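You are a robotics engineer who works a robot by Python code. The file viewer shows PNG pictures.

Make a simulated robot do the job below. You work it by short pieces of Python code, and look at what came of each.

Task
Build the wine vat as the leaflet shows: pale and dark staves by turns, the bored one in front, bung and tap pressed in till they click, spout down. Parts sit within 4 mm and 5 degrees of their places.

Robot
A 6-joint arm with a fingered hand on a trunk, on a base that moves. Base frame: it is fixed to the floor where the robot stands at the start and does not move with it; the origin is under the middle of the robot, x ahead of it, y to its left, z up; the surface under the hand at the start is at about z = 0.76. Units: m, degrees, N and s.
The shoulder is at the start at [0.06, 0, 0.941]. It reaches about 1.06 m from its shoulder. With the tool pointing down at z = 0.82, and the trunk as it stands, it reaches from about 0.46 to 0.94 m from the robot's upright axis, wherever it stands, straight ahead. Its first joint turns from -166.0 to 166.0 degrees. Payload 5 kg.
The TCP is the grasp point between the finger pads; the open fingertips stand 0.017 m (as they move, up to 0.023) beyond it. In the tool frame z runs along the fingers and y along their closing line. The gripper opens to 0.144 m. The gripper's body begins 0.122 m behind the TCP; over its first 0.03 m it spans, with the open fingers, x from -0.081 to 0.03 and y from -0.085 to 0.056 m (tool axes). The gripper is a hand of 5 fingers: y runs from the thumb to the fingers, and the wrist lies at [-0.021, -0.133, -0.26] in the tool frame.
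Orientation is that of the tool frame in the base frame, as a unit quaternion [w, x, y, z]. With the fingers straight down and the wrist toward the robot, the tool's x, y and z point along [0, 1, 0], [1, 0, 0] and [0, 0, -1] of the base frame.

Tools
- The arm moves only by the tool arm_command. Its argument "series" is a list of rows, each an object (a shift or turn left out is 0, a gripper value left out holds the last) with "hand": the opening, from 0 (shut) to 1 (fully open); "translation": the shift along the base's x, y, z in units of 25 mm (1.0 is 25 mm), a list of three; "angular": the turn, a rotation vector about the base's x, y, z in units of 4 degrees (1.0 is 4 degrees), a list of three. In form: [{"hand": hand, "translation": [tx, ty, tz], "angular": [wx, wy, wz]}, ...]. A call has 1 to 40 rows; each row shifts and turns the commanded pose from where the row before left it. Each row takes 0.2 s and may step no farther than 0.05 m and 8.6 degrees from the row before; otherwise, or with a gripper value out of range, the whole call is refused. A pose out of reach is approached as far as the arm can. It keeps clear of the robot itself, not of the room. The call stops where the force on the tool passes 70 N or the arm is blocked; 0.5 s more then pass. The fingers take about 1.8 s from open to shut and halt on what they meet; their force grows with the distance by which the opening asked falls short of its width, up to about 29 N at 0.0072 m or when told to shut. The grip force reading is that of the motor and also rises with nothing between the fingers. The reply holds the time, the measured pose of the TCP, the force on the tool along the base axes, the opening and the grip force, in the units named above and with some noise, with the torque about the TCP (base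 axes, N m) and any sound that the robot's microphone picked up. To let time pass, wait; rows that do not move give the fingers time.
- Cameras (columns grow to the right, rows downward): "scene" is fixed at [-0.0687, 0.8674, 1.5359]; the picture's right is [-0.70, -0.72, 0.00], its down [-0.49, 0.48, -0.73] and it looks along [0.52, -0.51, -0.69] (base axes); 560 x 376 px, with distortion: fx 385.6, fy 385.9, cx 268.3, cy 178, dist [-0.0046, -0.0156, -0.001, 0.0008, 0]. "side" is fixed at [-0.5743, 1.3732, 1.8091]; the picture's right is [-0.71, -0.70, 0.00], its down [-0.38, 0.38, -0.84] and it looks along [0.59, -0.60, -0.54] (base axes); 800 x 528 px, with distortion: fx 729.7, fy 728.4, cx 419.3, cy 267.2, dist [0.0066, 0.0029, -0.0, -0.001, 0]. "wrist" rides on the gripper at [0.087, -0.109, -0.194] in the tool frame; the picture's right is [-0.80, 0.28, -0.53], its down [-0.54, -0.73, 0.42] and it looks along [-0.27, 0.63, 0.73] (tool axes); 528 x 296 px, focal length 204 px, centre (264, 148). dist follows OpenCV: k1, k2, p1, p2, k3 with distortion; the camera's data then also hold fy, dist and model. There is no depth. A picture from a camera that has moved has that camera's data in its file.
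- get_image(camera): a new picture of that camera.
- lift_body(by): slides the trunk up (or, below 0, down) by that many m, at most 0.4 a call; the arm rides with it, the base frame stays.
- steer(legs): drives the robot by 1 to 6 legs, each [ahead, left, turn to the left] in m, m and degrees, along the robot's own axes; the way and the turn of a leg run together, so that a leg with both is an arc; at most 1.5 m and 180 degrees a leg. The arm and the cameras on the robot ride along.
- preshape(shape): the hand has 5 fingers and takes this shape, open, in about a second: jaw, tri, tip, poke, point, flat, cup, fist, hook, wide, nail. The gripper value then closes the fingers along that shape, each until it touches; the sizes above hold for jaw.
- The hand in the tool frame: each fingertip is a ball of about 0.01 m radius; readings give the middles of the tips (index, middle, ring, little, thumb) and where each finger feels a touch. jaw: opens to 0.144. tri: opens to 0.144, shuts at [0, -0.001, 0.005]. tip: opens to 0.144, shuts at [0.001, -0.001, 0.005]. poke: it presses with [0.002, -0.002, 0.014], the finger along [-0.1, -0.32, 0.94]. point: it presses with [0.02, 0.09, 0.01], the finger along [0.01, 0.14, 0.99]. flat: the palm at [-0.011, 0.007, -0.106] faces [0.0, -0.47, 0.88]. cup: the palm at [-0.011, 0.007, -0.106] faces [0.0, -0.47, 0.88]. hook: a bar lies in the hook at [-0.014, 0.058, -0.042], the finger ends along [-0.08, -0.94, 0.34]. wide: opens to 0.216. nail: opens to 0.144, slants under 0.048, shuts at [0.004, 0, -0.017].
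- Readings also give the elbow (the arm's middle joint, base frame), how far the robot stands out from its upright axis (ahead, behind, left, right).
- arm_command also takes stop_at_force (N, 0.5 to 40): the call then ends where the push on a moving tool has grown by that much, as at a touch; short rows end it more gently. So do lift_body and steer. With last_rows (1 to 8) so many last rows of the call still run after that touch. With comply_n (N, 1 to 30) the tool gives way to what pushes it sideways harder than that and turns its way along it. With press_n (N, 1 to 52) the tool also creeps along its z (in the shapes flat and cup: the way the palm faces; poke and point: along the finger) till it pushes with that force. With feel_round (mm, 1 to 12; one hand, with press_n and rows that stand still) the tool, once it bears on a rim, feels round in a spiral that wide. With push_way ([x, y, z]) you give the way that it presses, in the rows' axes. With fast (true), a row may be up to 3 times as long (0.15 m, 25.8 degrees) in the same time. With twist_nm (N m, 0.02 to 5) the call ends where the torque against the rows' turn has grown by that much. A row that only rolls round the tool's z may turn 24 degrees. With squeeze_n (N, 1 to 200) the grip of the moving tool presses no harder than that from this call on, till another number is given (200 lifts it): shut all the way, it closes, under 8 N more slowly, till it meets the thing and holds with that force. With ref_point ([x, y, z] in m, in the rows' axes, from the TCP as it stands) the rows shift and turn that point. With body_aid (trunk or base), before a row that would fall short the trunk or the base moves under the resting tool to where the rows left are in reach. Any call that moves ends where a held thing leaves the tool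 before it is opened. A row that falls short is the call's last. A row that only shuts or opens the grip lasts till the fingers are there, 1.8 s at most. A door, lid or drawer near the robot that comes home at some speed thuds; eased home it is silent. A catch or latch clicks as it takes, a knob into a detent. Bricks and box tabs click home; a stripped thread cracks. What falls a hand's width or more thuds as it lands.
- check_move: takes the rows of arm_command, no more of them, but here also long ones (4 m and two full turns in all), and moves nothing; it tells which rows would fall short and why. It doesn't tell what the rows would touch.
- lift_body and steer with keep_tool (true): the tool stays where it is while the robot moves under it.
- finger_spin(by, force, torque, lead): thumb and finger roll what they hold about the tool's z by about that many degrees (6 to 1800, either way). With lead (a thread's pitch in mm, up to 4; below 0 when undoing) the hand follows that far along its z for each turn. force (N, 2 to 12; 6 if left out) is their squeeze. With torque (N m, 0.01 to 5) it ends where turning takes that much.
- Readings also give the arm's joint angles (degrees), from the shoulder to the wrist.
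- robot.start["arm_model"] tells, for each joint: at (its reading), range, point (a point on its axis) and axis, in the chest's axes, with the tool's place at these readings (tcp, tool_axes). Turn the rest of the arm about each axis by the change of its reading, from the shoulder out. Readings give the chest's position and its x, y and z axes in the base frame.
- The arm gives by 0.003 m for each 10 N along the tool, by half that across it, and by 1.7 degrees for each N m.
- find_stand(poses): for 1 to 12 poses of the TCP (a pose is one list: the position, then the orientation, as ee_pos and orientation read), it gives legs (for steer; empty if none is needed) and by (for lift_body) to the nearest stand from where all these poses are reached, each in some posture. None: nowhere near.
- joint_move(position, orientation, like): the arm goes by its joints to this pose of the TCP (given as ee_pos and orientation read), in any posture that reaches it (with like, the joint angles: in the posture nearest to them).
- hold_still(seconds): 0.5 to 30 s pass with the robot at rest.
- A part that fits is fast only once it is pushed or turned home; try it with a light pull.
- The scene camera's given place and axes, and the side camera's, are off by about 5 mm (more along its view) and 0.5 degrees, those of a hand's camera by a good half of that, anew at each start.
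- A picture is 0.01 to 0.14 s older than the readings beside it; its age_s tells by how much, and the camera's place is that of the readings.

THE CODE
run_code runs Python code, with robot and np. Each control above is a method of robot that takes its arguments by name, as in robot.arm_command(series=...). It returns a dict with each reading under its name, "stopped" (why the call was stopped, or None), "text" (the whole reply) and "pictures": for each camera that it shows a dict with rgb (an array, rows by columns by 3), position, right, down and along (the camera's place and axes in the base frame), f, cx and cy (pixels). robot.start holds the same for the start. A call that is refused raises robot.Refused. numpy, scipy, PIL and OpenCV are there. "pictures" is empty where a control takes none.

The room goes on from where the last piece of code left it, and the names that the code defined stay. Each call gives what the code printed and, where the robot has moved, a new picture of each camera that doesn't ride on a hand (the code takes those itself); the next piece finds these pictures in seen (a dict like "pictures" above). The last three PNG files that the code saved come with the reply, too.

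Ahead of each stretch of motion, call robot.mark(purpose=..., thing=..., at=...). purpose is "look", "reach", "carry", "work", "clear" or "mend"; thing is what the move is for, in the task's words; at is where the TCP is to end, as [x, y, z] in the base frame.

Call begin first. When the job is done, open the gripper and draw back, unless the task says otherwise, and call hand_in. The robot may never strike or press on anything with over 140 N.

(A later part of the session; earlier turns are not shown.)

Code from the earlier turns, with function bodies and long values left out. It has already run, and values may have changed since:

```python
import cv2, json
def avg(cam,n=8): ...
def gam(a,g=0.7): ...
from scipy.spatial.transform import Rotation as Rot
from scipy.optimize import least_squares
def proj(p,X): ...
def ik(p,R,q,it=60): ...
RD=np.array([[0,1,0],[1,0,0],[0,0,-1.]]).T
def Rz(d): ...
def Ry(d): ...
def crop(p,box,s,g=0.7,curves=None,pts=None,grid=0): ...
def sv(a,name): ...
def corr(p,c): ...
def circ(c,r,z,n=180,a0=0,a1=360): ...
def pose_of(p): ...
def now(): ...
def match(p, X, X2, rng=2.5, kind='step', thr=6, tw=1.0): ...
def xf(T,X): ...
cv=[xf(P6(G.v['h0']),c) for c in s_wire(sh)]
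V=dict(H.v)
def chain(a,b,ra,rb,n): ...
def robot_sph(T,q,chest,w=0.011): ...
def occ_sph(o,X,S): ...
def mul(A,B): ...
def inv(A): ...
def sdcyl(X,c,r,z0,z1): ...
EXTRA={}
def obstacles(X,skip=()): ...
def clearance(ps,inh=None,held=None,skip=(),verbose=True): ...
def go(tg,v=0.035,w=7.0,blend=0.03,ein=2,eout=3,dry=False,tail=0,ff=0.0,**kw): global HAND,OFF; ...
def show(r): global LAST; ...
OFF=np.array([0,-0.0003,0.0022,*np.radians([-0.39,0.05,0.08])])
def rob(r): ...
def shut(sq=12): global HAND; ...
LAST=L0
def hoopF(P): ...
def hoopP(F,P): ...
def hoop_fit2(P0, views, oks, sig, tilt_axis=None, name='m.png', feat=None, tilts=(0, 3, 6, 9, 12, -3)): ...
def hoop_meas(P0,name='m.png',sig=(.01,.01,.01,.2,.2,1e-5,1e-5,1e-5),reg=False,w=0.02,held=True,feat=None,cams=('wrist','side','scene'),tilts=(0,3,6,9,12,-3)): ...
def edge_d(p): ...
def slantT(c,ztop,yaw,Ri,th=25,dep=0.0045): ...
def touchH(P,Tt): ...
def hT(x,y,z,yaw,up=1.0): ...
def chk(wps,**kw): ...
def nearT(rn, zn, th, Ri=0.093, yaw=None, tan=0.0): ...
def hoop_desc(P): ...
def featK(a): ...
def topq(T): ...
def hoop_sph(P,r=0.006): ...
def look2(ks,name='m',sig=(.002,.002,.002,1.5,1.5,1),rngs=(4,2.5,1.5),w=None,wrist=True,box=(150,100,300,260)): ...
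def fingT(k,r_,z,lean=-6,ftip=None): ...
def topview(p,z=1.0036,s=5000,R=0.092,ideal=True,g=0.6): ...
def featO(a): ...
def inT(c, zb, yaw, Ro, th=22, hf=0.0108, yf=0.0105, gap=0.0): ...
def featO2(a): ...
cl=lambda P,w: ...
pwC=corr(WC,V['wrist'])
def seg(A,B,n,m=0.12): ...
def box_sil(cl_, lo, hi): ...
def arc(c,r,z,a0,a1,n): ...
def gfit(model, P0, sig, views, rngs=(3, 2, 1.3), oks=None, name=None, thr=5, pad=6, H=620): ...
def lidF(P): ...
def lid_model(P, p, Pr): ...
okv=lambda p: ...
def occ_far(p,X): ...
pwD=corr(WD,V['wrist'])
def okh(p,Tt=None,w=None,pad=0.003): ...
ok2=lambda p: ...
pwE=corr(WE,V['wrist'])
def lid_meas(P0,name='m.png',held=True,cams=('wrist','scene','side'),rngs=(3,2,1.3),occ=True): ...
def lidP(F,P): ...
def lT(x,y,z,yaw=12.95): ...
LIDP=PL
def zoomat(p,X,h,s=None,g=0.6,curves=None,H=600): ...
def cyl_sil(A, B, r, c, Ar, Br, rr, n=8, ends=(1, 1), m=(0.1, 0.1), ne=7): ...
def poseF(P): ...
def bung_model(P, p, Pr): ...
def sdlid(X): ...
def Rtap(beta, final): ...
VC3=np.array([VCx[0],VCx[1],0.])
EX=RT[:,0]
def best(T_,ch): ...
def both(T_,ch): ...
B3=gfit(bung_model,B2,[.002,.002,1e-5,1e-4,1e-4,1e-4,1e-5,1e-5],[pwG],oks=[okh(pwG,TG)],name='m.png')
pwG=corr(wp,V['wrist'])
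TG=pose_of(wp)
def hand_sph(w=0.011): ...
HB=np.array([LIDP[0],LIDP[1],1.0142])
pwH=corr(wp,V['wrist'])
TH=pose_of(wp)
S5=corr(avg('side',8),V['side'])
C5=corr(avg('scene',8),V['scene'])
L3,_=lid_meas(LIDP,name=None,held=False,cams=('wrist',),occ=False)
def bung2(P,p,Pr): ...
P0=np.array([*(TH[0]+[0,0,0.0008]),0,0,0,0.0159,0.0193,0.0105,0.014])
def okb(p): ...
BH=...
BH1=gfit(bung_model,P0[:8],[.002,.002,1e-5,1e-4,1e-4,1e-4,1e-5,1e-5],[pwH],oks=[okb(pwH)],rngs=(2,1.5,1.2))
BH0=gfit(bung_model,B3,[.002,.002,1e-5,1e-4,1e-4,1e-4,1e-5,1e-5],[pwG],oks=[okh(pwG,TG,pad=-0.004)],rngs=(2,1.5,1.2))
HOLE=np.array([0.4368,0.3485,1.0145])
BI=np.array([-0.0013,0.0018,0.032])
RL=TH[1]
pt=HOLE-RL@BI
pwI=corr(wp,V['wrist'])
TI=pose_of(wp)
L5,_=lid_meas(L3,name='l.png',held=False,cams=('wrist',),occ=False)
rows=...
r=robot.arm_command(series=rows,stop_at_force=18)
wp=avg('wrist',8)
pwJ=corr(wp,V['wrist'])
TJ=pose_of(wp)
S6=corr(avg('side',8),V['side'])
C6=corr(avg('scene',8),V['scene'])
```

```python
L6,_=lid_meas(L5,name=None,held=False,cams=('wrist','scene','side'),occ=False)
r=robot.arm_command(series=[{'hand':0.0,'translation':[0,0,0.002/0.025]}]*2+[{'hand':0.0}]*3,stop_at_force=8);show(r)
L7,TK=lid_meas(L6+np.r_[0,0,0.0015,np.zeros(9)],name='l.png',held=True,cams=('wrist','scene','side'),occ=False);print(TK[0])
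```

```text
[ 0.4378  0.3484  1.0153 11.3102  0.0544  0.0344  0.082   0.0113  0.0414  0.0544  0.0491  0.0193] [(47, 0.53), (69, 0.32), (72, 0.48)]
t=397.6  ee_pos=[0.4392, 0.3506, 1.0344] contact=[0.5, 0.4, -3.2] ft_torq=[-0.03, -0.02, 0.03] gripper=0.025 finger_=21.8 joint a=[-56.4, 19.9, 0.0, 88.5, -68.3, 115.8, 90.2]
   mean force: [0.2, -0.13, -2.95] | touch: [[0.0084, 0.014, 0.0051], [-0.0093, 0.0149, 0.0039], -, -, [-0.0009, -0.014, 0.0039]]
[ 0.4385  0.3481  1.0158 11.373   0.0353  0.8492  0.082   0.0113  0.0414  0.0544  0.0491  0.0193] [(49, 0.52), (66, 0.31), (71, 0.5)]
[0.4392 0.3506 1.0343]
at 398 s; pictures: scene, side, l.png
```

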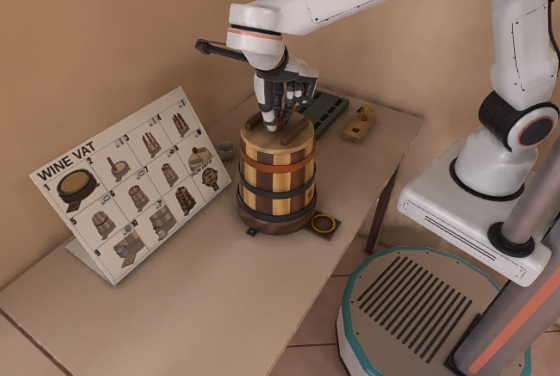

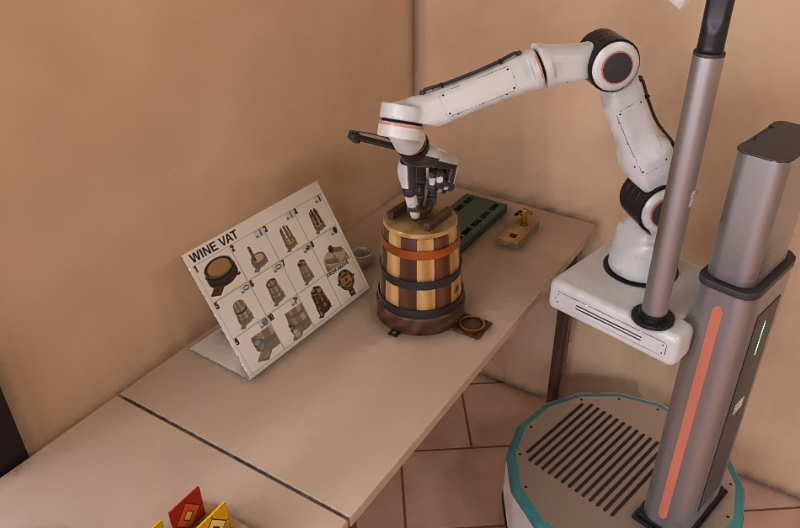

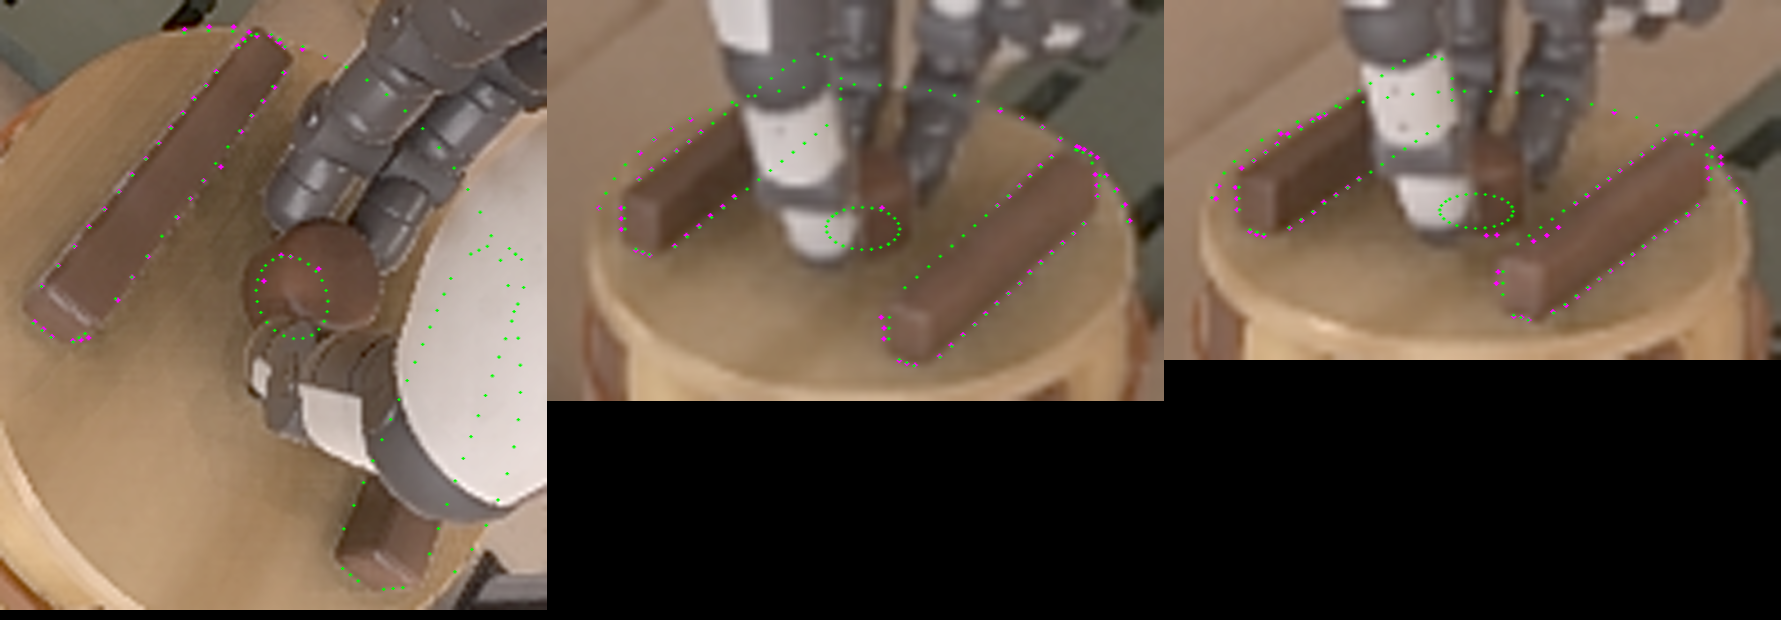

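```python
wp=avg('wrist',8);pwK=corr(wp,V['wrist'])
S6=corr(avg('side',8),V['side']);C6=corr(avg('scene',8),V['scene'])
Xc=np.array([0.693,0.308,0.78])
cv=[circ([.693,.308,.799],0.026),circ([.693,.308,.7594],0.023)]
sv(np.hstack([zoomat(p,Xc,0.05,H=440,curves=None) for p in (pwH,pwK,pwE,pwD)]),'b.png')
sv(np.hstack([zoomat(p,Xc,0.05,H=440,curves=cv) for p in (pwH,pwK,S6,C6)]),'c.png')
for p in (pwH,pwK,pwE,pwD,pwC): print(p['position'])
```

```text
Traceback (most recent call last):
  File "code187", line 4, in <module>
    cv=[circ([.693,.308,.799],0.026),circ([.693,.308,.7594],0.023)]
        ~~~~^^^^^^^^^^^^^^^^^^^^^^^^
TypeError: circ() missing 1 required positional argument: 'z'
at 398 s; pictures: none, as the robot has not moved
```

```python
cv=[circ([.693,.308],0.026,.799),circ([.693,.308],0.023,0.7594)]
sv(np.hstack([zoomat(p,Xc,0.05,H=440,curves=None) for p in (pwH,pwK,pwE,pwD)]),'b.png')
sv(np.hstack([zoomat(p,Xc,0.05,H=440,curves=cv) for p in (pwH,pwK,S6,C6)]),'c.png')
for p in (pwH,pwK,pwE,pwD,pwC): print(p['position'])
```

```text
[0.4775 0.4841 1.2707]
[0.4807 0.4863 1.2287]
[0.6807 0.1362 1.0174]
[0.6521 0.1866 1.032 ]
[0.5267 0.327  1.2703]
at 398 s; pictures: b.png, c.png
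```

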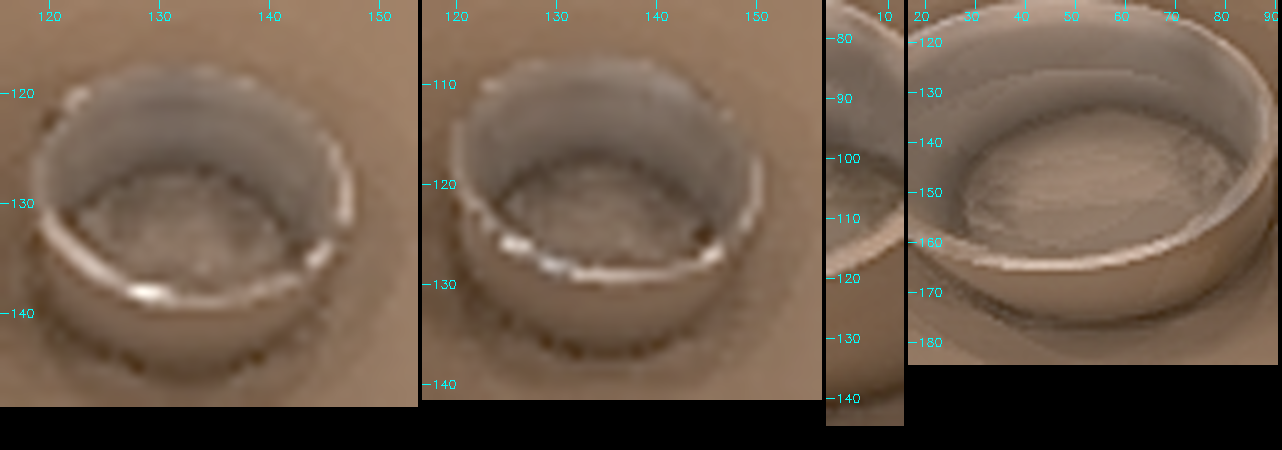

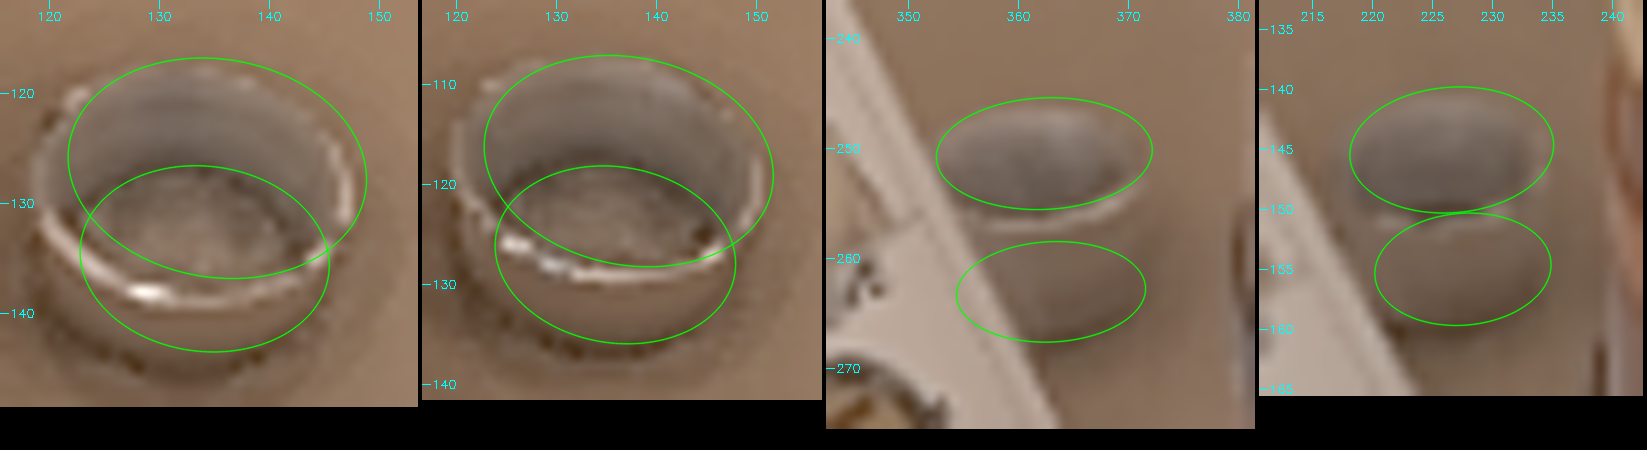

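```python
def ring_pts(F_,r,z,a):
    f=lambda a:xf(F_,np.stack([r*np.cos(a),r*np.sin(a),np.full(len(a),z)],1));return f(a),f(a+0.02)
def cup_parts(P,p,Pr):
    # P: foot centre xyz, yaw,pitch,roll, rim radius (ridge), height, foot radius, floor radius, floor height
    F_=poseF(P);c=xf(inv(poseF(Pr)),p['position'][None])[0];a0=np.arctan2(c[1],c[0])
    return [(ring_pts(F_,P[6],P[7],a0+np.linspace(0,2*np.pi,36,endpoint=False)),'ridge'),(ring_pts(F_,P[8],0,a0+np.linspace(-1.0,1.0,12)),'valley'),(ring_pts(F_,P[9],P[10],a0+np.pi+np.linspace(-1.0,1.0,10)),'valley')]
def pfit(parts,P0,sig,views,rngs=(3,2,1.3),oks=None,name=None,thr=3,pad=6,H=560,use=None):
    P0=np.array(P0,float);P=P0.copy();sig=np.array(sig,float)
    allX=lambda P,p,Pr:np.vstack([a[0][0] for a in parts(P,p,Pr)])
    for rng in rngs:
        Pr=P.copy();O=[]
        for i,p in enumerate(views):
            pp=parts(P,p,Pr);m=[match(p,X,X2,rng,k,thr,0.6) for (X,X2),k in pp];uv,n=[np.vstack([a[j] for a in m]) for j in (0,1)]
            g=np.concatenate([a[2]&(use is None or use[i] is None or j in use[i]) for j,a in enumerate(m)])
            if oks and oks[i]: g&=oks[i](allX(P,p,Pr))
            O.append((np.where(g)[0],uv[g],n[g]))
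        res=lambda P:[((proj(p,allX(P,p,Pr)[ix])-uv)*n).sum(1) if len(ix) else np.zeros(0) for p,(ix,uv,n) in zip(views,O)]
        P=least_squares(lambda P:np.concatenate([rob(x/0.4) for x in res(P)]+[(P-P0)/sig]),P,x_scale=sig,max_nfev=25).x
    print(np.round(P,4),[(len(x),round(float(np.sqrt(np.mean(x**2))),2)) for x in res(P) if len(x)])
    if name:
        ims=[]
        for p,o in zip(views,O):
            uv=proj(p,allX(P,p,P));H_,W_=p['rgb'].shape[:2]
            b=(max(0,int(uv[:,0].min())-pad),max(0,int(uv[:,1].min())-pad),min(W_,int(uv[:,0].max())+pad),min(H_,int(uv[:,1].max())+pad))
            s=min((H-10)/(b[3]-b[1]),1850/len(views)/(b[2]-b[0]));a=crop(p,b,s,0.6,None,o[1])
            for q_ in (uv-np.array(b[:2])+0.5)*s-0.5: cv2.circle(a,tuple(np.round(q_*16).astype(int)),16,(0,255,0),-1,cv2.LINE_AA,4)
            ims.append(np.pad(a,((0,H-a.shape[0]),(0,0),(0,0))))
        sv(np.hstack(ims),name)
    return P
P0=[.694,.312,.7594,0,0,0,.0265,.036,.025,.022,.004]
CUP=pfit(cup_parts,P0,[.004,.004,1e-5,1e-4,1e-4,1e-4,.002,.005,.002,.002,.003],[pwH,pwK,pwD,S6,C6],rngs=(4,3,2,1.3),name='m.png',use=[None,None,None,[0],[0]])
```

```text
[0.6948 0.3119 0.7594 0.     0.     0.     0.0268 0.0353 0.0255 0.0204 0.0056] [(57, 0.61), (58, 0.46), (56, 0.58), (34, 0.53), (36, 0.49)]
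at 398 s; pictures: m.png
```

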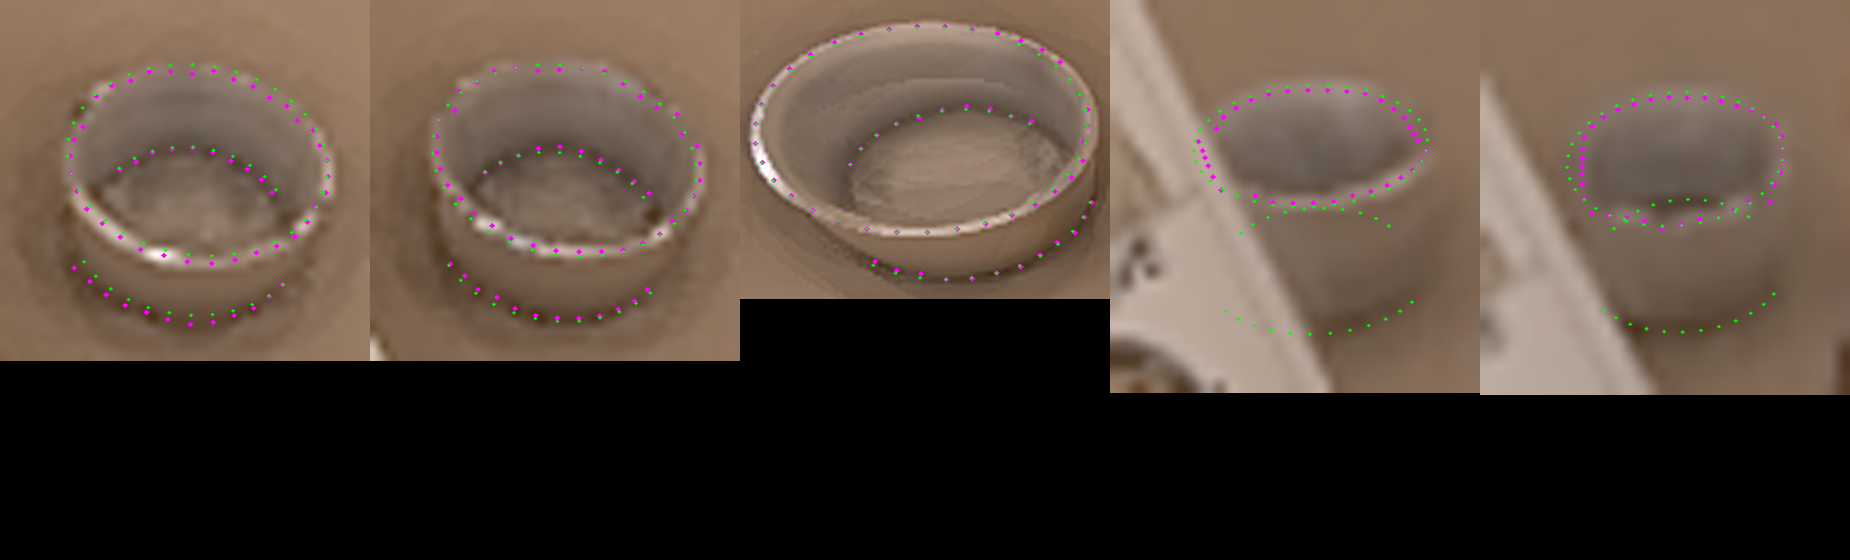

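```python
CUPC=np.array([CUP[0],CUP[1],0.7955])
EXTRA['bung']=lambda X:sdcyl(X,LIDP,.016,1.014,1.0345)
def Rcup(y,l): return Rz(y)@RD@Ry(l)
print(np.round(Rcup(0,10),2))
ch=np.array(LAST['chest position'])
for nm,p,ys in (('cup',[*CUPC[:2],.790],(-25,-10,5)),('tray',[.300,.315,.795],(-55,-65,-77))):
    for y in ys:
      for l in (0,8,14):
        T_=(np.array(p),Rcup(y,l));q_,e,s_=ik(T_[0]-ch,T_[1],np.array([-np.degrees(np.arctan2(p[1],p[0])),30,100,-60,50,90.]),200)
        S=robot_sph(T_,q_,ch,0.072);D=obstacles(S[:,:3],skip=('cup','holder','table'));m=sorted((round(1000*float((v_-S[:,3]).min())),k,int(np.argmin(v_-S[:,3]))) for k,v_ in D.items())[:3]
        print(nm,y,l,np.round(q_),round(e,4),round(s_,3),m)
print(len(hand_sph(0.07)),len(S))
```

```text
[[ 0.    1.    0.  ]
 [ 0.98  0.    0.17]
 [ 0.17  0.   -0.98]]
cup -25 0 [-34.  45.  86. -65.  48.  86.] 0.0 0.081 [(7, 'lid', 91), (12, 'p6', 91), (12, 'p7', 91)]
cup -25 8 [-33.  42.  93. -69.  36. 100.] 0.0 0.065 [(-5, 'lid', 91), (2, 'p6', 91), (4, 'p5', 91)]
cup -25 14 [-31.  40.  98. -76.  29. 114.] 0.0 0.051 [(-11, 'lid', 91), (-6, 'p5', 91), (-5, 'p6', 91)]
cup -10 0 [-32.  42.  92. -65.  33.  80.] 0.0 0.061 [(6, 'lid', 91), (13, 'p6', 91), (14, 'p5', 91)]
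cup -10 8 [-29.  40.  97. -68.  22.  92.] 0.0 0.041 [(10, 'lid', 91), (14, 'p5', 91), (14, 'p6', 91)]
cup -10 14 [-27.  39. 100. -78.  14. 108.] 0.0 0.026 [(17, 'lid', 91), (20, 'p5', 91), (22, 'p4', 91)]
cup 5 0 [-29.  40.  95. -60.  20.  68.] 0.0 0.038 [(20, 'lid', 91), (24, 'p5', 91), (24, 'p6', 91)]
cup 5 8 [-25.  39.  98. -50.   9.  66.] 0.0 0.019 [(30, 'p6', 39), (30, 'p7', 39), (33, 'lid', 39)]
cup 5 14 [-23.  39. 100.  -1.   2.  23.] 0.0 0.006 [(31, 'p6', 39), (32, 'p7', 39), (34, 'lid', 39)]
tray -55 0 [-70.  24. 123. -54.  72. 129.] 0.0 0.125 [(7, 'vat', 59), (9, 'lid', 71), (10, 'p0', 24)]
tray -55 8 [-73.  21. 128. -58.  67. 143.] 0.0 0.123 [(7, 'vat', 56), (11, 'p1', 58), (14, 'p0', 56)]
tray -55 14 [-76.  21. 132. -63.  65. 153.] 0.0 0.119 [(6, 'vat', 56), (11, 'p1', 57), (14, 'p0', 56)]
tray -65 0 [-69.  26. 119. -50.  77. 131.] 0.0 0.125 [(15, 'p0', 24), (15, 'p1', 24), (15, 'vat', 56)]
tray -65 8 [-72.  24. 124. -54.  72. 144.] 0.0 0.125 [(15, 'vat', 56), (20, 'p1', 57), (21, 'p0', 56)]
tray -65 14 [-75.  23. 127. -58.  70. 154.] 0.0 0.124 [(14, 'vat', 56), (19, 'p1', 56), (21, 'p0', 56)]
tray -77 0 [-67.  28. 115. -46.  82. 134.] 0.0 0.123 [(7, 'p-2', 39), (7, 'p-3', 39), (11, 'lid', 39)]
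tray -77 8 [-70.  27. 119. -49.  78. 146.] 0.0 0.125 [(24, 'vat', 56), (25, 'p-2', 39), (26, 'lid', 39)]
tray -77 14 [-73.  26. 122. -53.  76. 155.] 0.0 0.125 [(24, 'vat', 56), (28, 'p1', 56), (29, 'p0', 56)]
72 95
at 398 s; pictures: none, as the robot has not moved
```

```python
RC=Rcup(1,5)
p0,R0=now();HAND=0.32
PC=np.array([*CUPC[:2],.790])-0.005*RC[:,2]*[1,1,0]
WC=[(p0+[0,0,0.05],R0,0.34),([0.56,0.29,1.07],Rcup(-38,2),0.5),([0.685,0.295,0.97],Rcup(-8,5),0.54),(PC+[0,0,0.10],RC,0.54),(PC+[0,0,0.045],RC,0.54)]
ps=chk(WC,blend=0.04);clearance(ps);HAND=0.0
```

```text
n=17 err=0.0000 minsv=0.040 margin=43 maxstep=10 end=[-28.  35.  97. -49.  20.  62.]
every row is in reach
fingertips at the last pose, as now bent (base frame): [[0.714, 0.324, 0.833], [0.716, 0.299, 0.831], [0.689, 0.266, 0.926], [0.689, 0.249, 0.932], [0.672, 0.31, 0.834]]
lid:2 bung:7 bung:21 bung:29 lid:28 lid:24 lid:22 lid:25 lid:33 lid:45 lid:54 lid:68 lid:78 leaf:75 leaf:67 cup:50 cup:35 cup:28
at 398 s; pictures: scene, side
```

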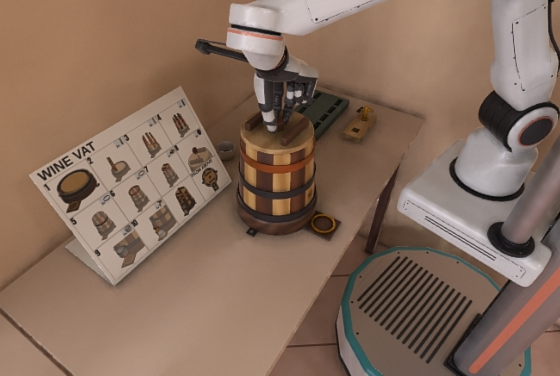

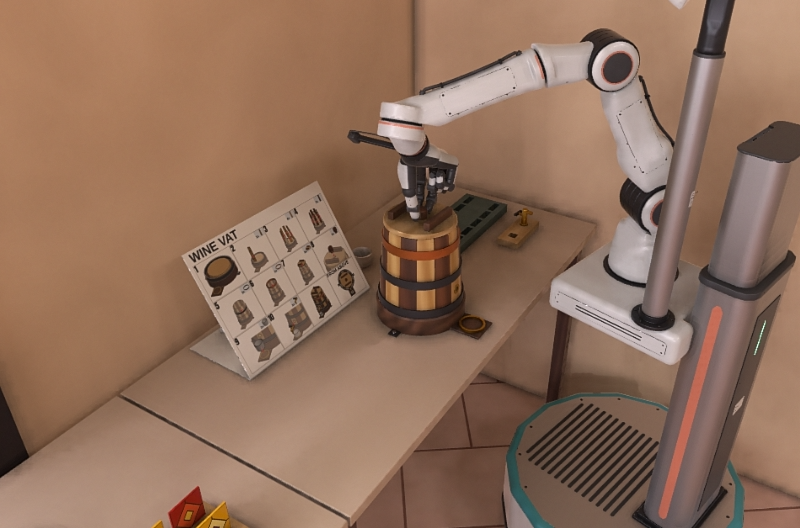

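```python
robot.mark(purpose='clear',thing='bung',at=[0.439,0.35,1.085])
r=robot.arm_command(series=[{'hand':0.0,'translation':[0,0,-0.002/0.025]},{'hand':0.31}]);HAND=0.31;show(r)
p0,R0=now()
robot.mark(purpose='reach',thing='cup',at=[float(a) for a in PC])
WC=[(p0+[0,0,0.055],R0,0.33),([0.56,0.29,1.075],Rcup(-38,2),0.5),([0.685,0.295,0.97],Rcup(-8,5),0.54),(PC+[0,0,0.10],RC,0.54),(PC+[0,0,0.04],RC,0.54)]
r=go(WC,blend=0.04)
wp=avg('wrist',8);pwM=corr(wp,V['wrist']);TM=pose_of(wp)
sv(cv2.resize(gam(pwM['rgb'],0.7),None,fx=3,fy=3,interpolation=cv2.INTER_CUBIC),'w.png')
C1=pfit(cup_parts,CUP,[.004,.004,1e-5,1e-4,1e-4,1e-4,.001,.001,.001,.001,.002],[pwM],rngs=(4,3,2,1.3),name='m.png',oks=[okh(pwM,TM)])
```

```text
t=399.3  ee_pos=[0.4391, 0.3504, 1.034] contact=[0.0, 0.1, -0.3] ft_torq=[-0.01, 0.01, 0.0] gripper=0.044 finger_=0.1 joint a=[-56.3, 19.8, 0.0, 88.8, -68.1, 115.5, 90.4]
t=403.1  ee_pos=[0.6957, 0.3117, 0.8307] contact=[0.7, -0.9, -0.7] ft_torq=[-0.01, 0.03, 0.0] gripper=0.076 finger_=0.1 joint a=[-27.8, 35.1, 0.0, 97.1, -51.0, 19.5, 64.2]
   off target mm [-0.3  0.6 -0.1] deg [-0.18 -0.18  0.46]
[ 0.6945  0.3119  0.7594 -0.      0.      0.      0.0265  0.0353  0.0255  0.0201  0.0054] [(45, 0.27)]
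at 403 s; pictures: scene, side, w.png, m.png
```

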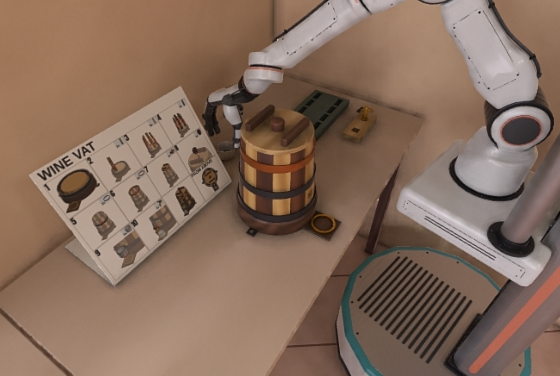

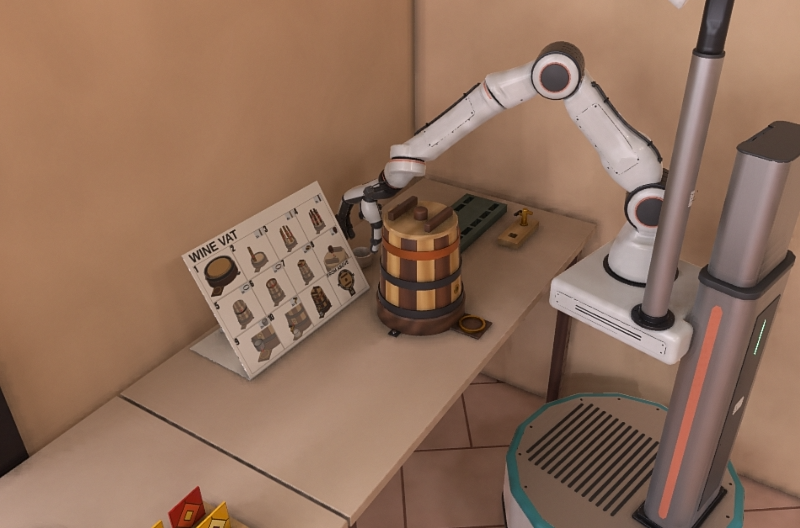

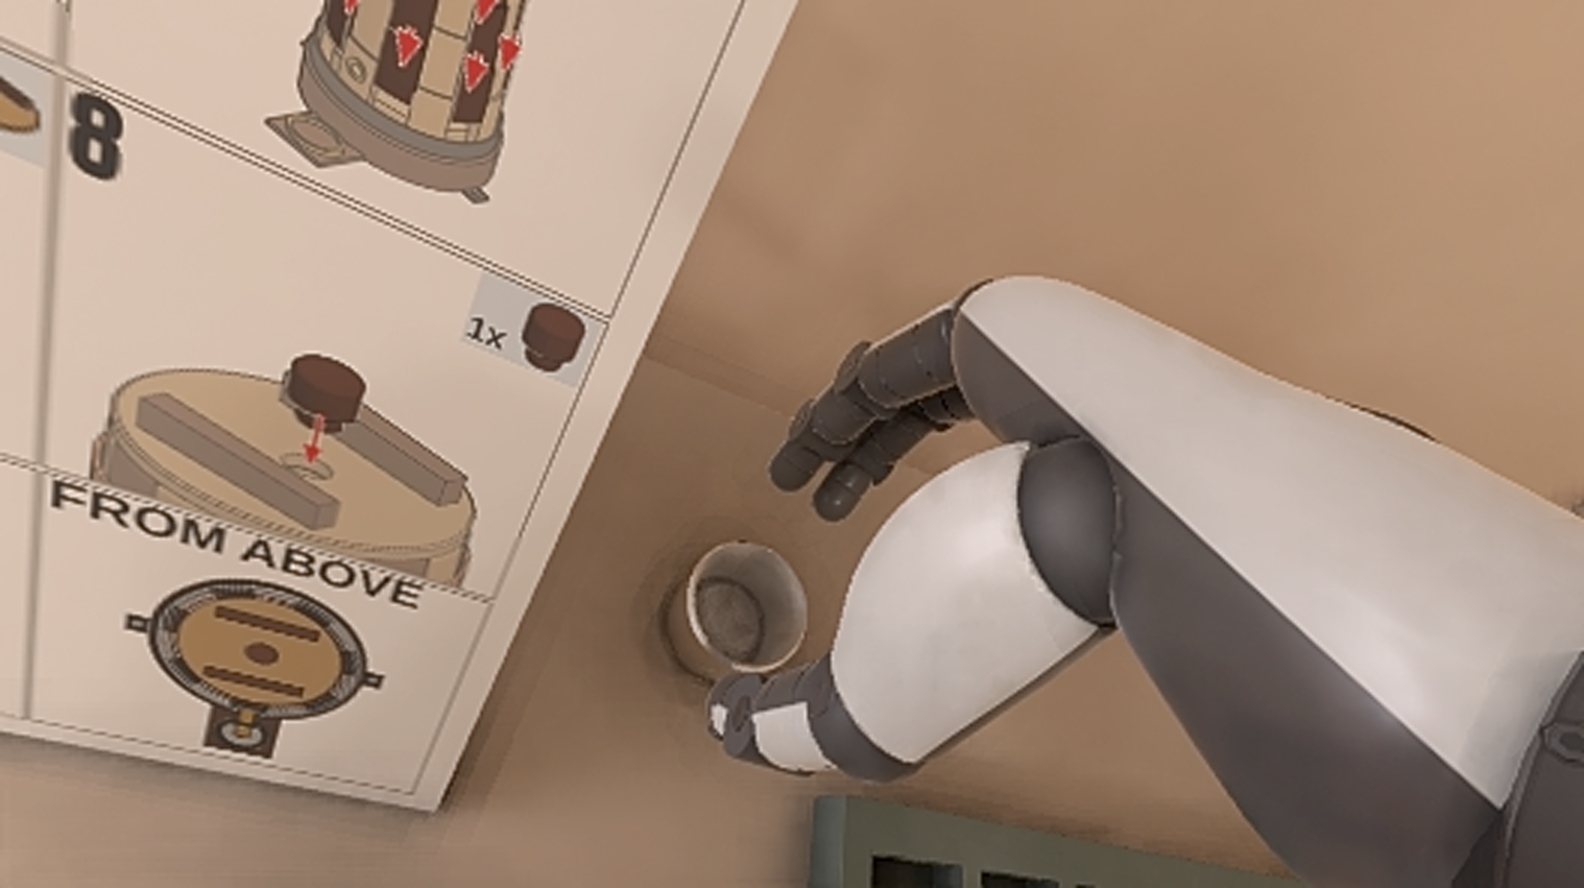

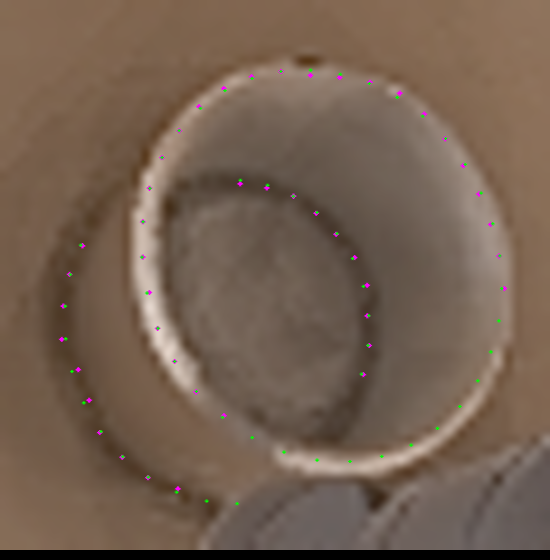

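```python
CUP=C1.copy();CUPC[:2]=CUP[:2]
PC=np.array([*CUPC[:2],.7895])-0.005*RC[:,2]*[1,1,0]
W=[(PC+[0,0,0.02],RC,0.52),(PC,RC,0.47)]
ps=go(W,dry=True,v=0.016,blend=0.01,ein=1,eout=2);clearance(ps,skip=('cup','table'))
r=go(W,v=0.016,blend=0.01,ein=1,eout=2)
if np.linalg.norm(OFF[:3])<0.003 and not r['stopped']:
    shut(12)
wp=avg('wrist',8);pwN=corr(wp,V['wrist']);TN=pose_of(wp);print(TN[0],LAST['fingertips'])
C2=pfit(cup_parts,CUP,[.004,.004,1e-5,1e-4,2,2,1e-5,1e-5,1e-5,1e-5,1e-5],[pwN],rngs=(3,2,1.3),name='m.png',oks=[okh(pwN,TN,pad=-0.002)],pad=20)
```

```text
n=5 err=0.0000 minsv=0.032 margin=50 maxstep=4 end=[-28.  40.  97. -61.  17.  76.]
lid:41 lid:39 lid:33 lid:29 lid:25 lid:23
t=404.6  ee_pos=[0.6933, 0.3116, 0.789] contact=[0.4, -0.2, -0.4] ft_torq=[0.0, 0.01, 0.03] gripper=0.0666 finger_=0.1 joint a=[-27.7, 39.3, 0.0, 97.1, -60.1, 16.7, 75.8]
   off target mm [-0.9 -0.8 -1. ] deg [ 0.16  0.4  -0.04]
t=405.9  ee_pos=[0.6934, 0.3116, 0.7893] contact=[-0.8, -0.1, 0.7] ft_torq=[0.01, -0.02, 0.02] gripper=0.0492 finger_=11.6 joint a=[-27.7, 39.2, 0.0, 97.1, -60.1, 16.7, 75.7]
   mean force: [-0.23, -0.24, 0.06] | touch: [[0.01, 0.0223, 0.0046], [-0.0109, 0.0227, 0.0056], -, -, [-0.0004, -0.0292, 0.0045]]
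[0.6938 0.3106 0.7888] [[0.0124, 0.0314, 0.005], [-0.0122, 0.0322, 0.0067], [-0.0344, -0.0097, -0.0779], [-0.0514, -0.0119, -0.0877], [-0.0001, -0.0382, 0.0045]]
[ 0.6929  0.3111  0.7594  0.      0.3527 -0.4056  0.0265  0.0353  0.0255  0.0201  0.0054] [(41, 0.2)]
at 406 s; pictures: scene, side, m.png
```

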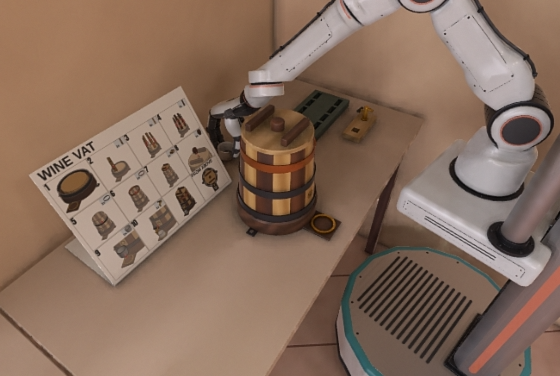

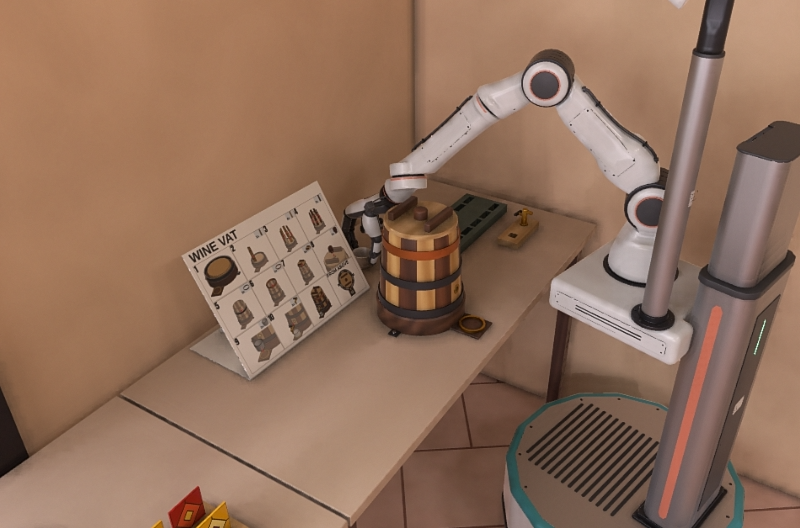

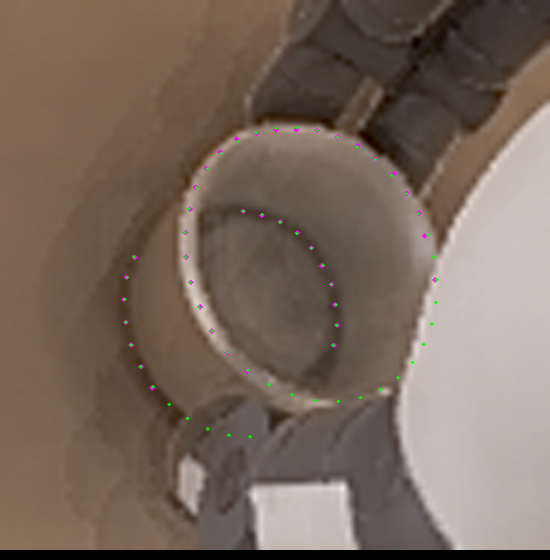

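```python
CIN=mul(inv(TN),poseF(C2))
def ring_parts(P,p,Pr):
    F_=(np.array(P[:3]),np.eye(3));a=np.linspace(0,2*np.pi,36,endpoint=False)
    return [(ring_pts(F_,P[3],0,a),'ridge')]
RG=pfit(ring_parts,[.300,.315,.769,.027],[.003,.003,.002,.002],[S6,C6],rngs=(2,1.5,1.2),name='m.png',pad=12)
def cupT(p,yaw): return mul((np.array(p,float),Rz(yaw)),inv(CIN))
TR=VC3-EX*0.1418
CPTS=np.vstack([circ([0,0],.025,0,9),circ([0,0],.028,.036,9)])
p0,R0=now()
WT=[(p0+[0,0,0.07],R0),cupT([0.64,0.20,0.93],-22),cupT([0.46,0.15,0.935],-52),cupT([0.30,0.22,0.90],-70),cupT([TR[0]-0.012,TR[1]-0.01,0.85],-73),cupT([TR[0]-0.002,TR[1],0.805],-73)]
ps=chk(WT,blend=0.05,ein=3);clearance(ps,CIN,CPTS,skip=('cup',))
```

```text
[0.2999 0.315  0.771  0.0284] [(36, 0.2), (36, 0.13)]
n=24 err=0.0000 minsv=0.032 margin=13 maxstep=6 end=[-70.  21. 120. -51.  83. 137.]
every row is in reach
fingertips at the last pose, as now bent (base frame): [[0.32, 0.288, 0.832], [0.297, 0.281, 0.829], [0.254, 0.312, 0.91], [0.238, 0.309, 0.918], [0.287, 0.352, 0.831]]
table:12/table:0 table:21/table:8 lid:36/table:25 lid:46/table:50 lid:59/rack:68 lid:71/rack:80 lid:85/rack:100 lid:94/rack:121 lid:93/lid:122 p4:81/lid:109 p4:68/lid:95 p4:60/lid:85 p3:55/lid:79 p3:55/lid:74 p2:50/lid:67 p2:47/p2:57 p1:46/lid:53 lid:51/p1:54 lid:58/lid:57 lid:61/lid:54 lid:50/p0:41 p0:36/lid:31 p0:30/vat:22 vat:23/vat:17 vat:19/vat:15
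at 406 s; pictures: scene, side, m.png
```

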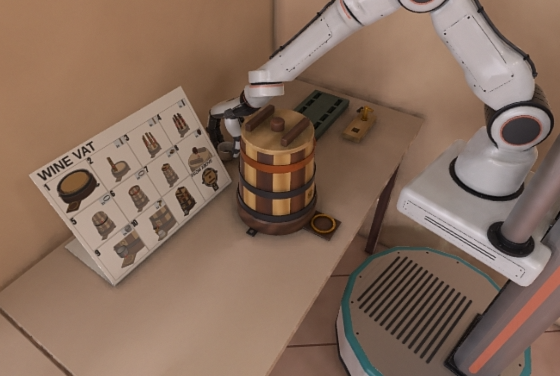

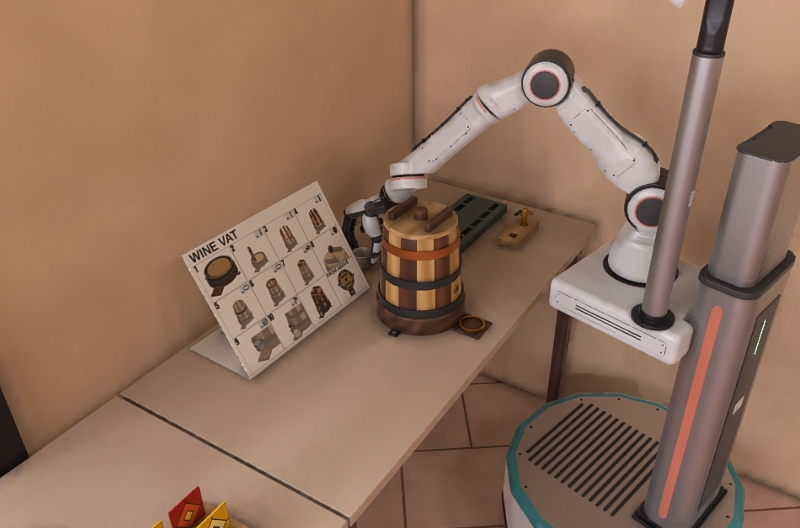

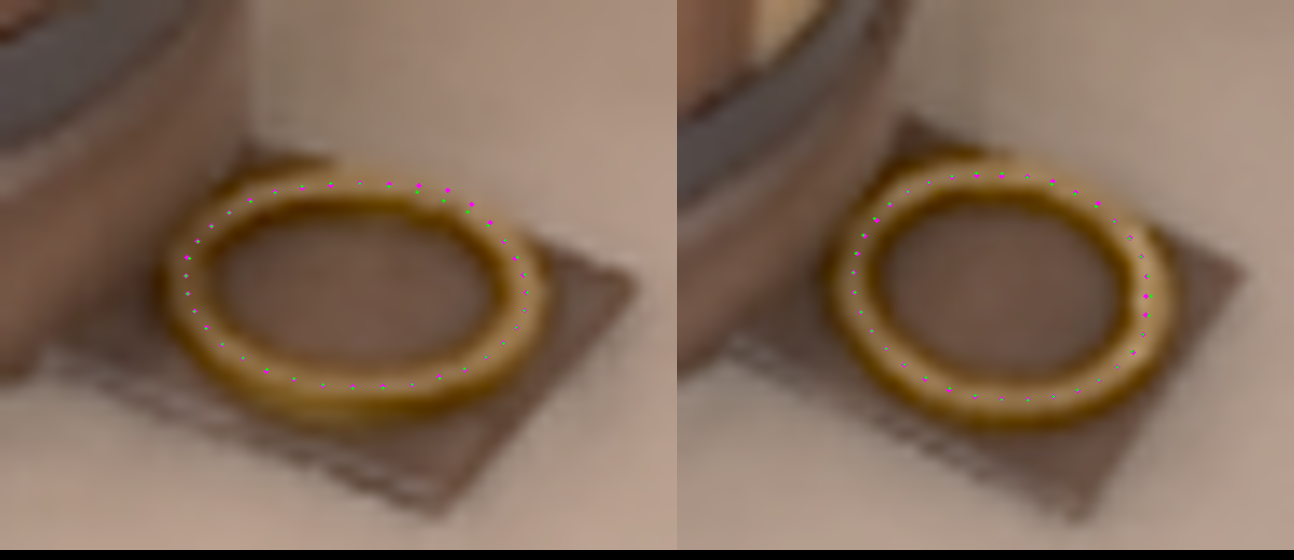

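```python
robot.mark(purpose='carry',thing='cup',at=[0.300,0.315,0.795])
r=go(WT,blend=0.05,ein=3)
wp=avg('wrist',8);pwO=corr(wp,V['wrist']);TO=pose_of(wp);print(TO[0])
sv(cv2.resize(gam(pwO['rgb'],0.7),None,fx=3,fy=3,interpolation=cv2.INTER_CUBIC),'w.png')
Tc=mul(TO,CIN);e_=Rot.from_matrix(Tc[1]).as_euler('ZYX',degrees=True)
S7=corr(avg('side',8),V['side']);C7=corr(avg('scene',8),V['scene'])
print(Tc[0],e_)
C3_=pfit(cup_parts,np.r_[Tc[0],e_,C2[6:]],[.003,.003,.001,1e-4,2,2,1e-5,1e-5,1e-5,1e-5,1e-5],[pwO],rngs=(3,2,1.3),name='m.png',oks=[okh(pwO,TO,pad=-0.002)],pad=30,use=[[0,2]])
```

```text
t=411.2  ee_pos=[0.2979, 0.3132, 0.834] contact=[0.6, 0.5, -0.8] ft_torq=[0.0, -0.01, 0.03] gripper=0.0462 finger_=12.6 joint a=[-70.4, 21.3, 0.0, 119.6, -51.0, 83.4, 137.2]
   touch: [[0.0099, 0.024, 0.0046], [-0.0111, 0.0242, 0.0046], -, -, [0.0001, -0.0285, 0.002]]
   off target mm [ 0.3  0.8 -0.1] deg [-0.41 -0.15 -0.55]
[0.2976 0.3156 0.8343]
[0.2981 0.3162 0.8049] [-73.5457  -0.4371   0.0255]
[  0.2979   0.3155   0.8053 -73.5457  -0.3805   1.0109   0.0265   0.0353   0.0255   0.0201   0.0054] [(33, 0.37)]
at 411 s; pictures: scene, side, w.png, m.png
```

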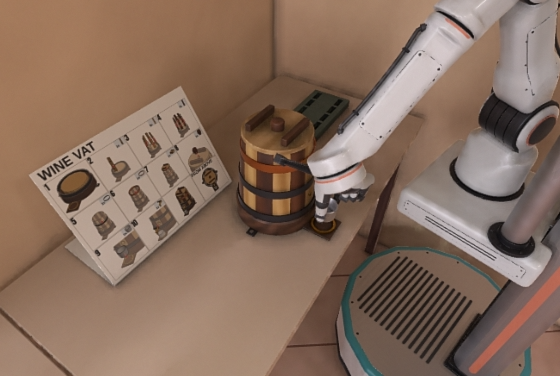

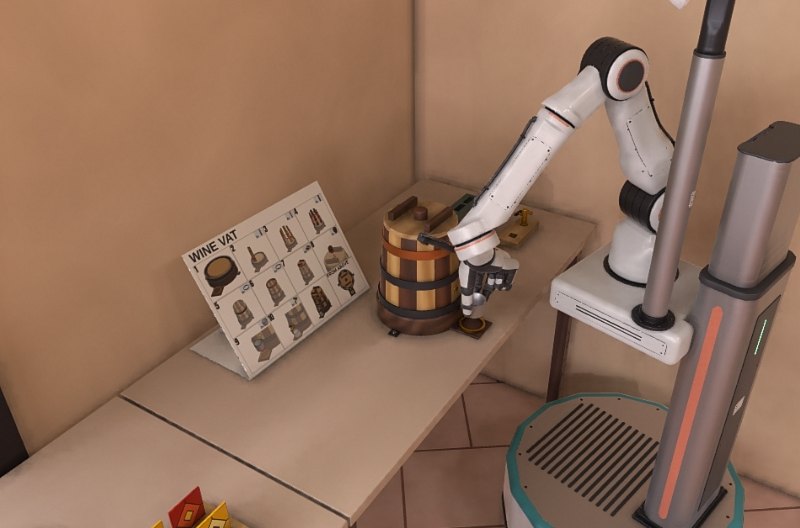

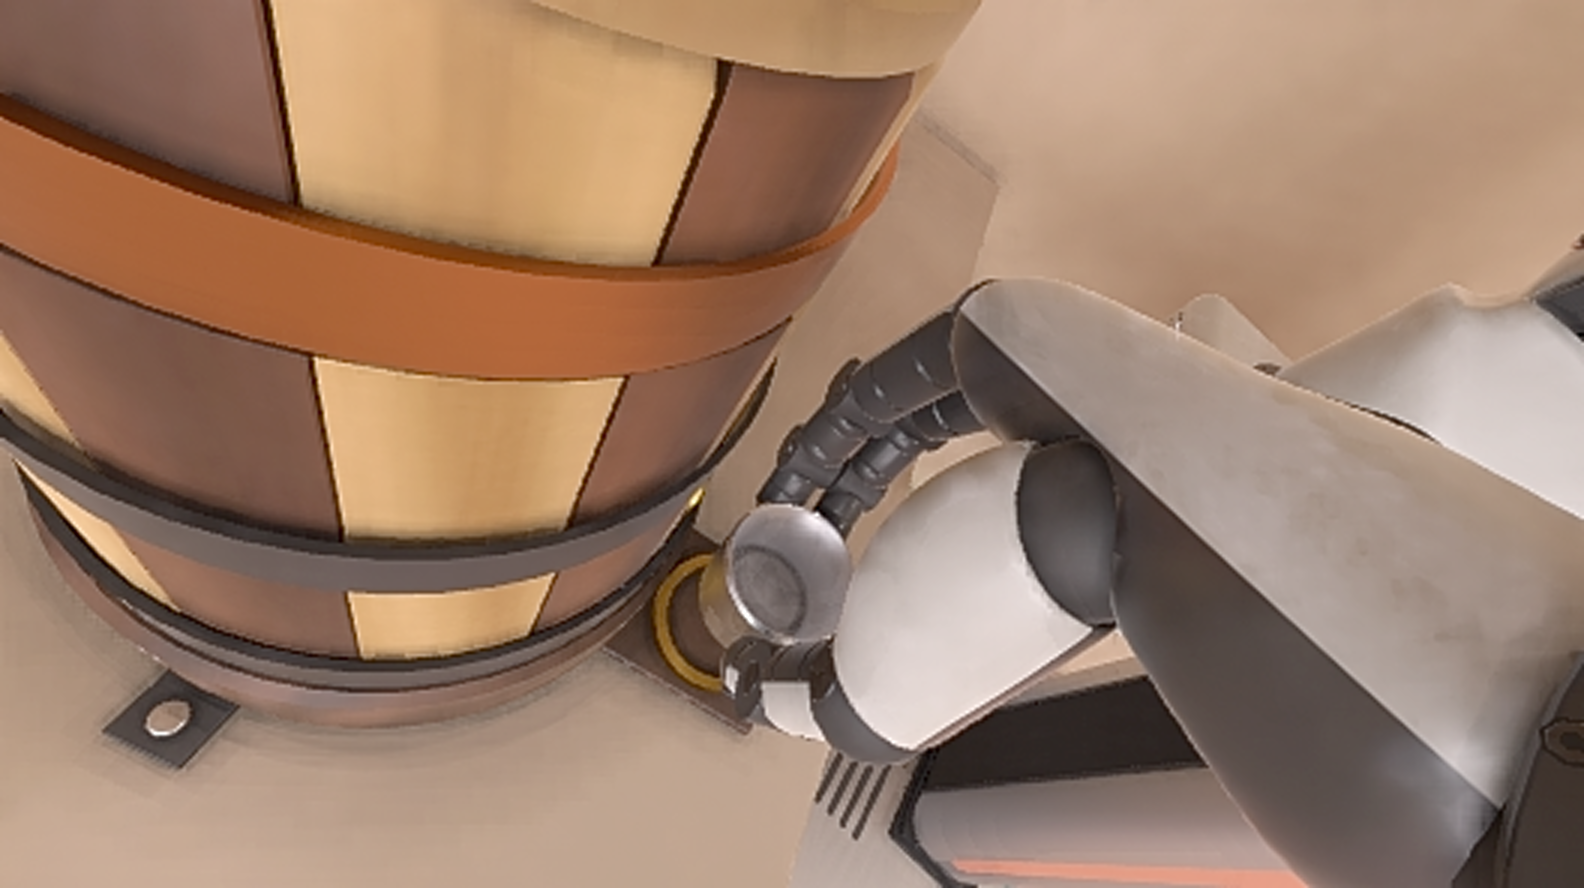

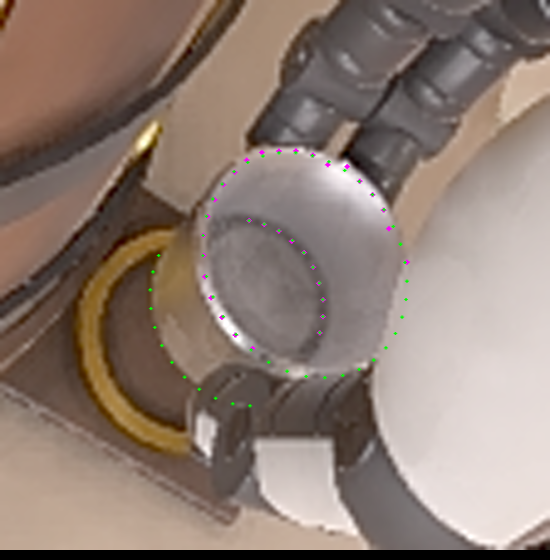

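```python
cv=[circ(RG,RG[3]-0.003,RG[2]),circ(RG,RG[3]+0.003,RG[2]),(circ(RG,RG[3]+0.003,0.764),(255,0,0)),(circ(C3_,0.024,C3_[2]),(0,0,255))]
sv(np.hstack([crop(pwO,(195,160,275,250),10,0.7),crop(pwO,(195,160,275,250),10,0.7,curves=cv)]),'b.png')
def ring2(P,p,Pr):
    F_=(np.array(P[:3]),np.eye(3));c=p['position']-Pr[:3];a0=np.arctan2(c[1],c[0]);a=a0+np.linspace(-1.9,0.5,24)
    return [(ring_pts(F_,P[3],0,a),'step'),(ring_pts(F_,P[4],-0.003,a),'step')]
RG2=pfit(ring2,[*RG[:3],.0254,.0314],[.003,.003,1e-5,.001,.001],[pwO],rngs=(1.6,1.3,1.2),name='m.png',pad=12,thr=8)
sv(np.hstack([zoomat(p,[.30,.315,.80],0.06,H=600) for p in (S7,C7)]),'c.png')
```

```text
[0.2995 0.315  0.771  0.0265 0.0311] [(48, 0.35)]
at 411 s; pictures: b.png, m.png, c.png
```

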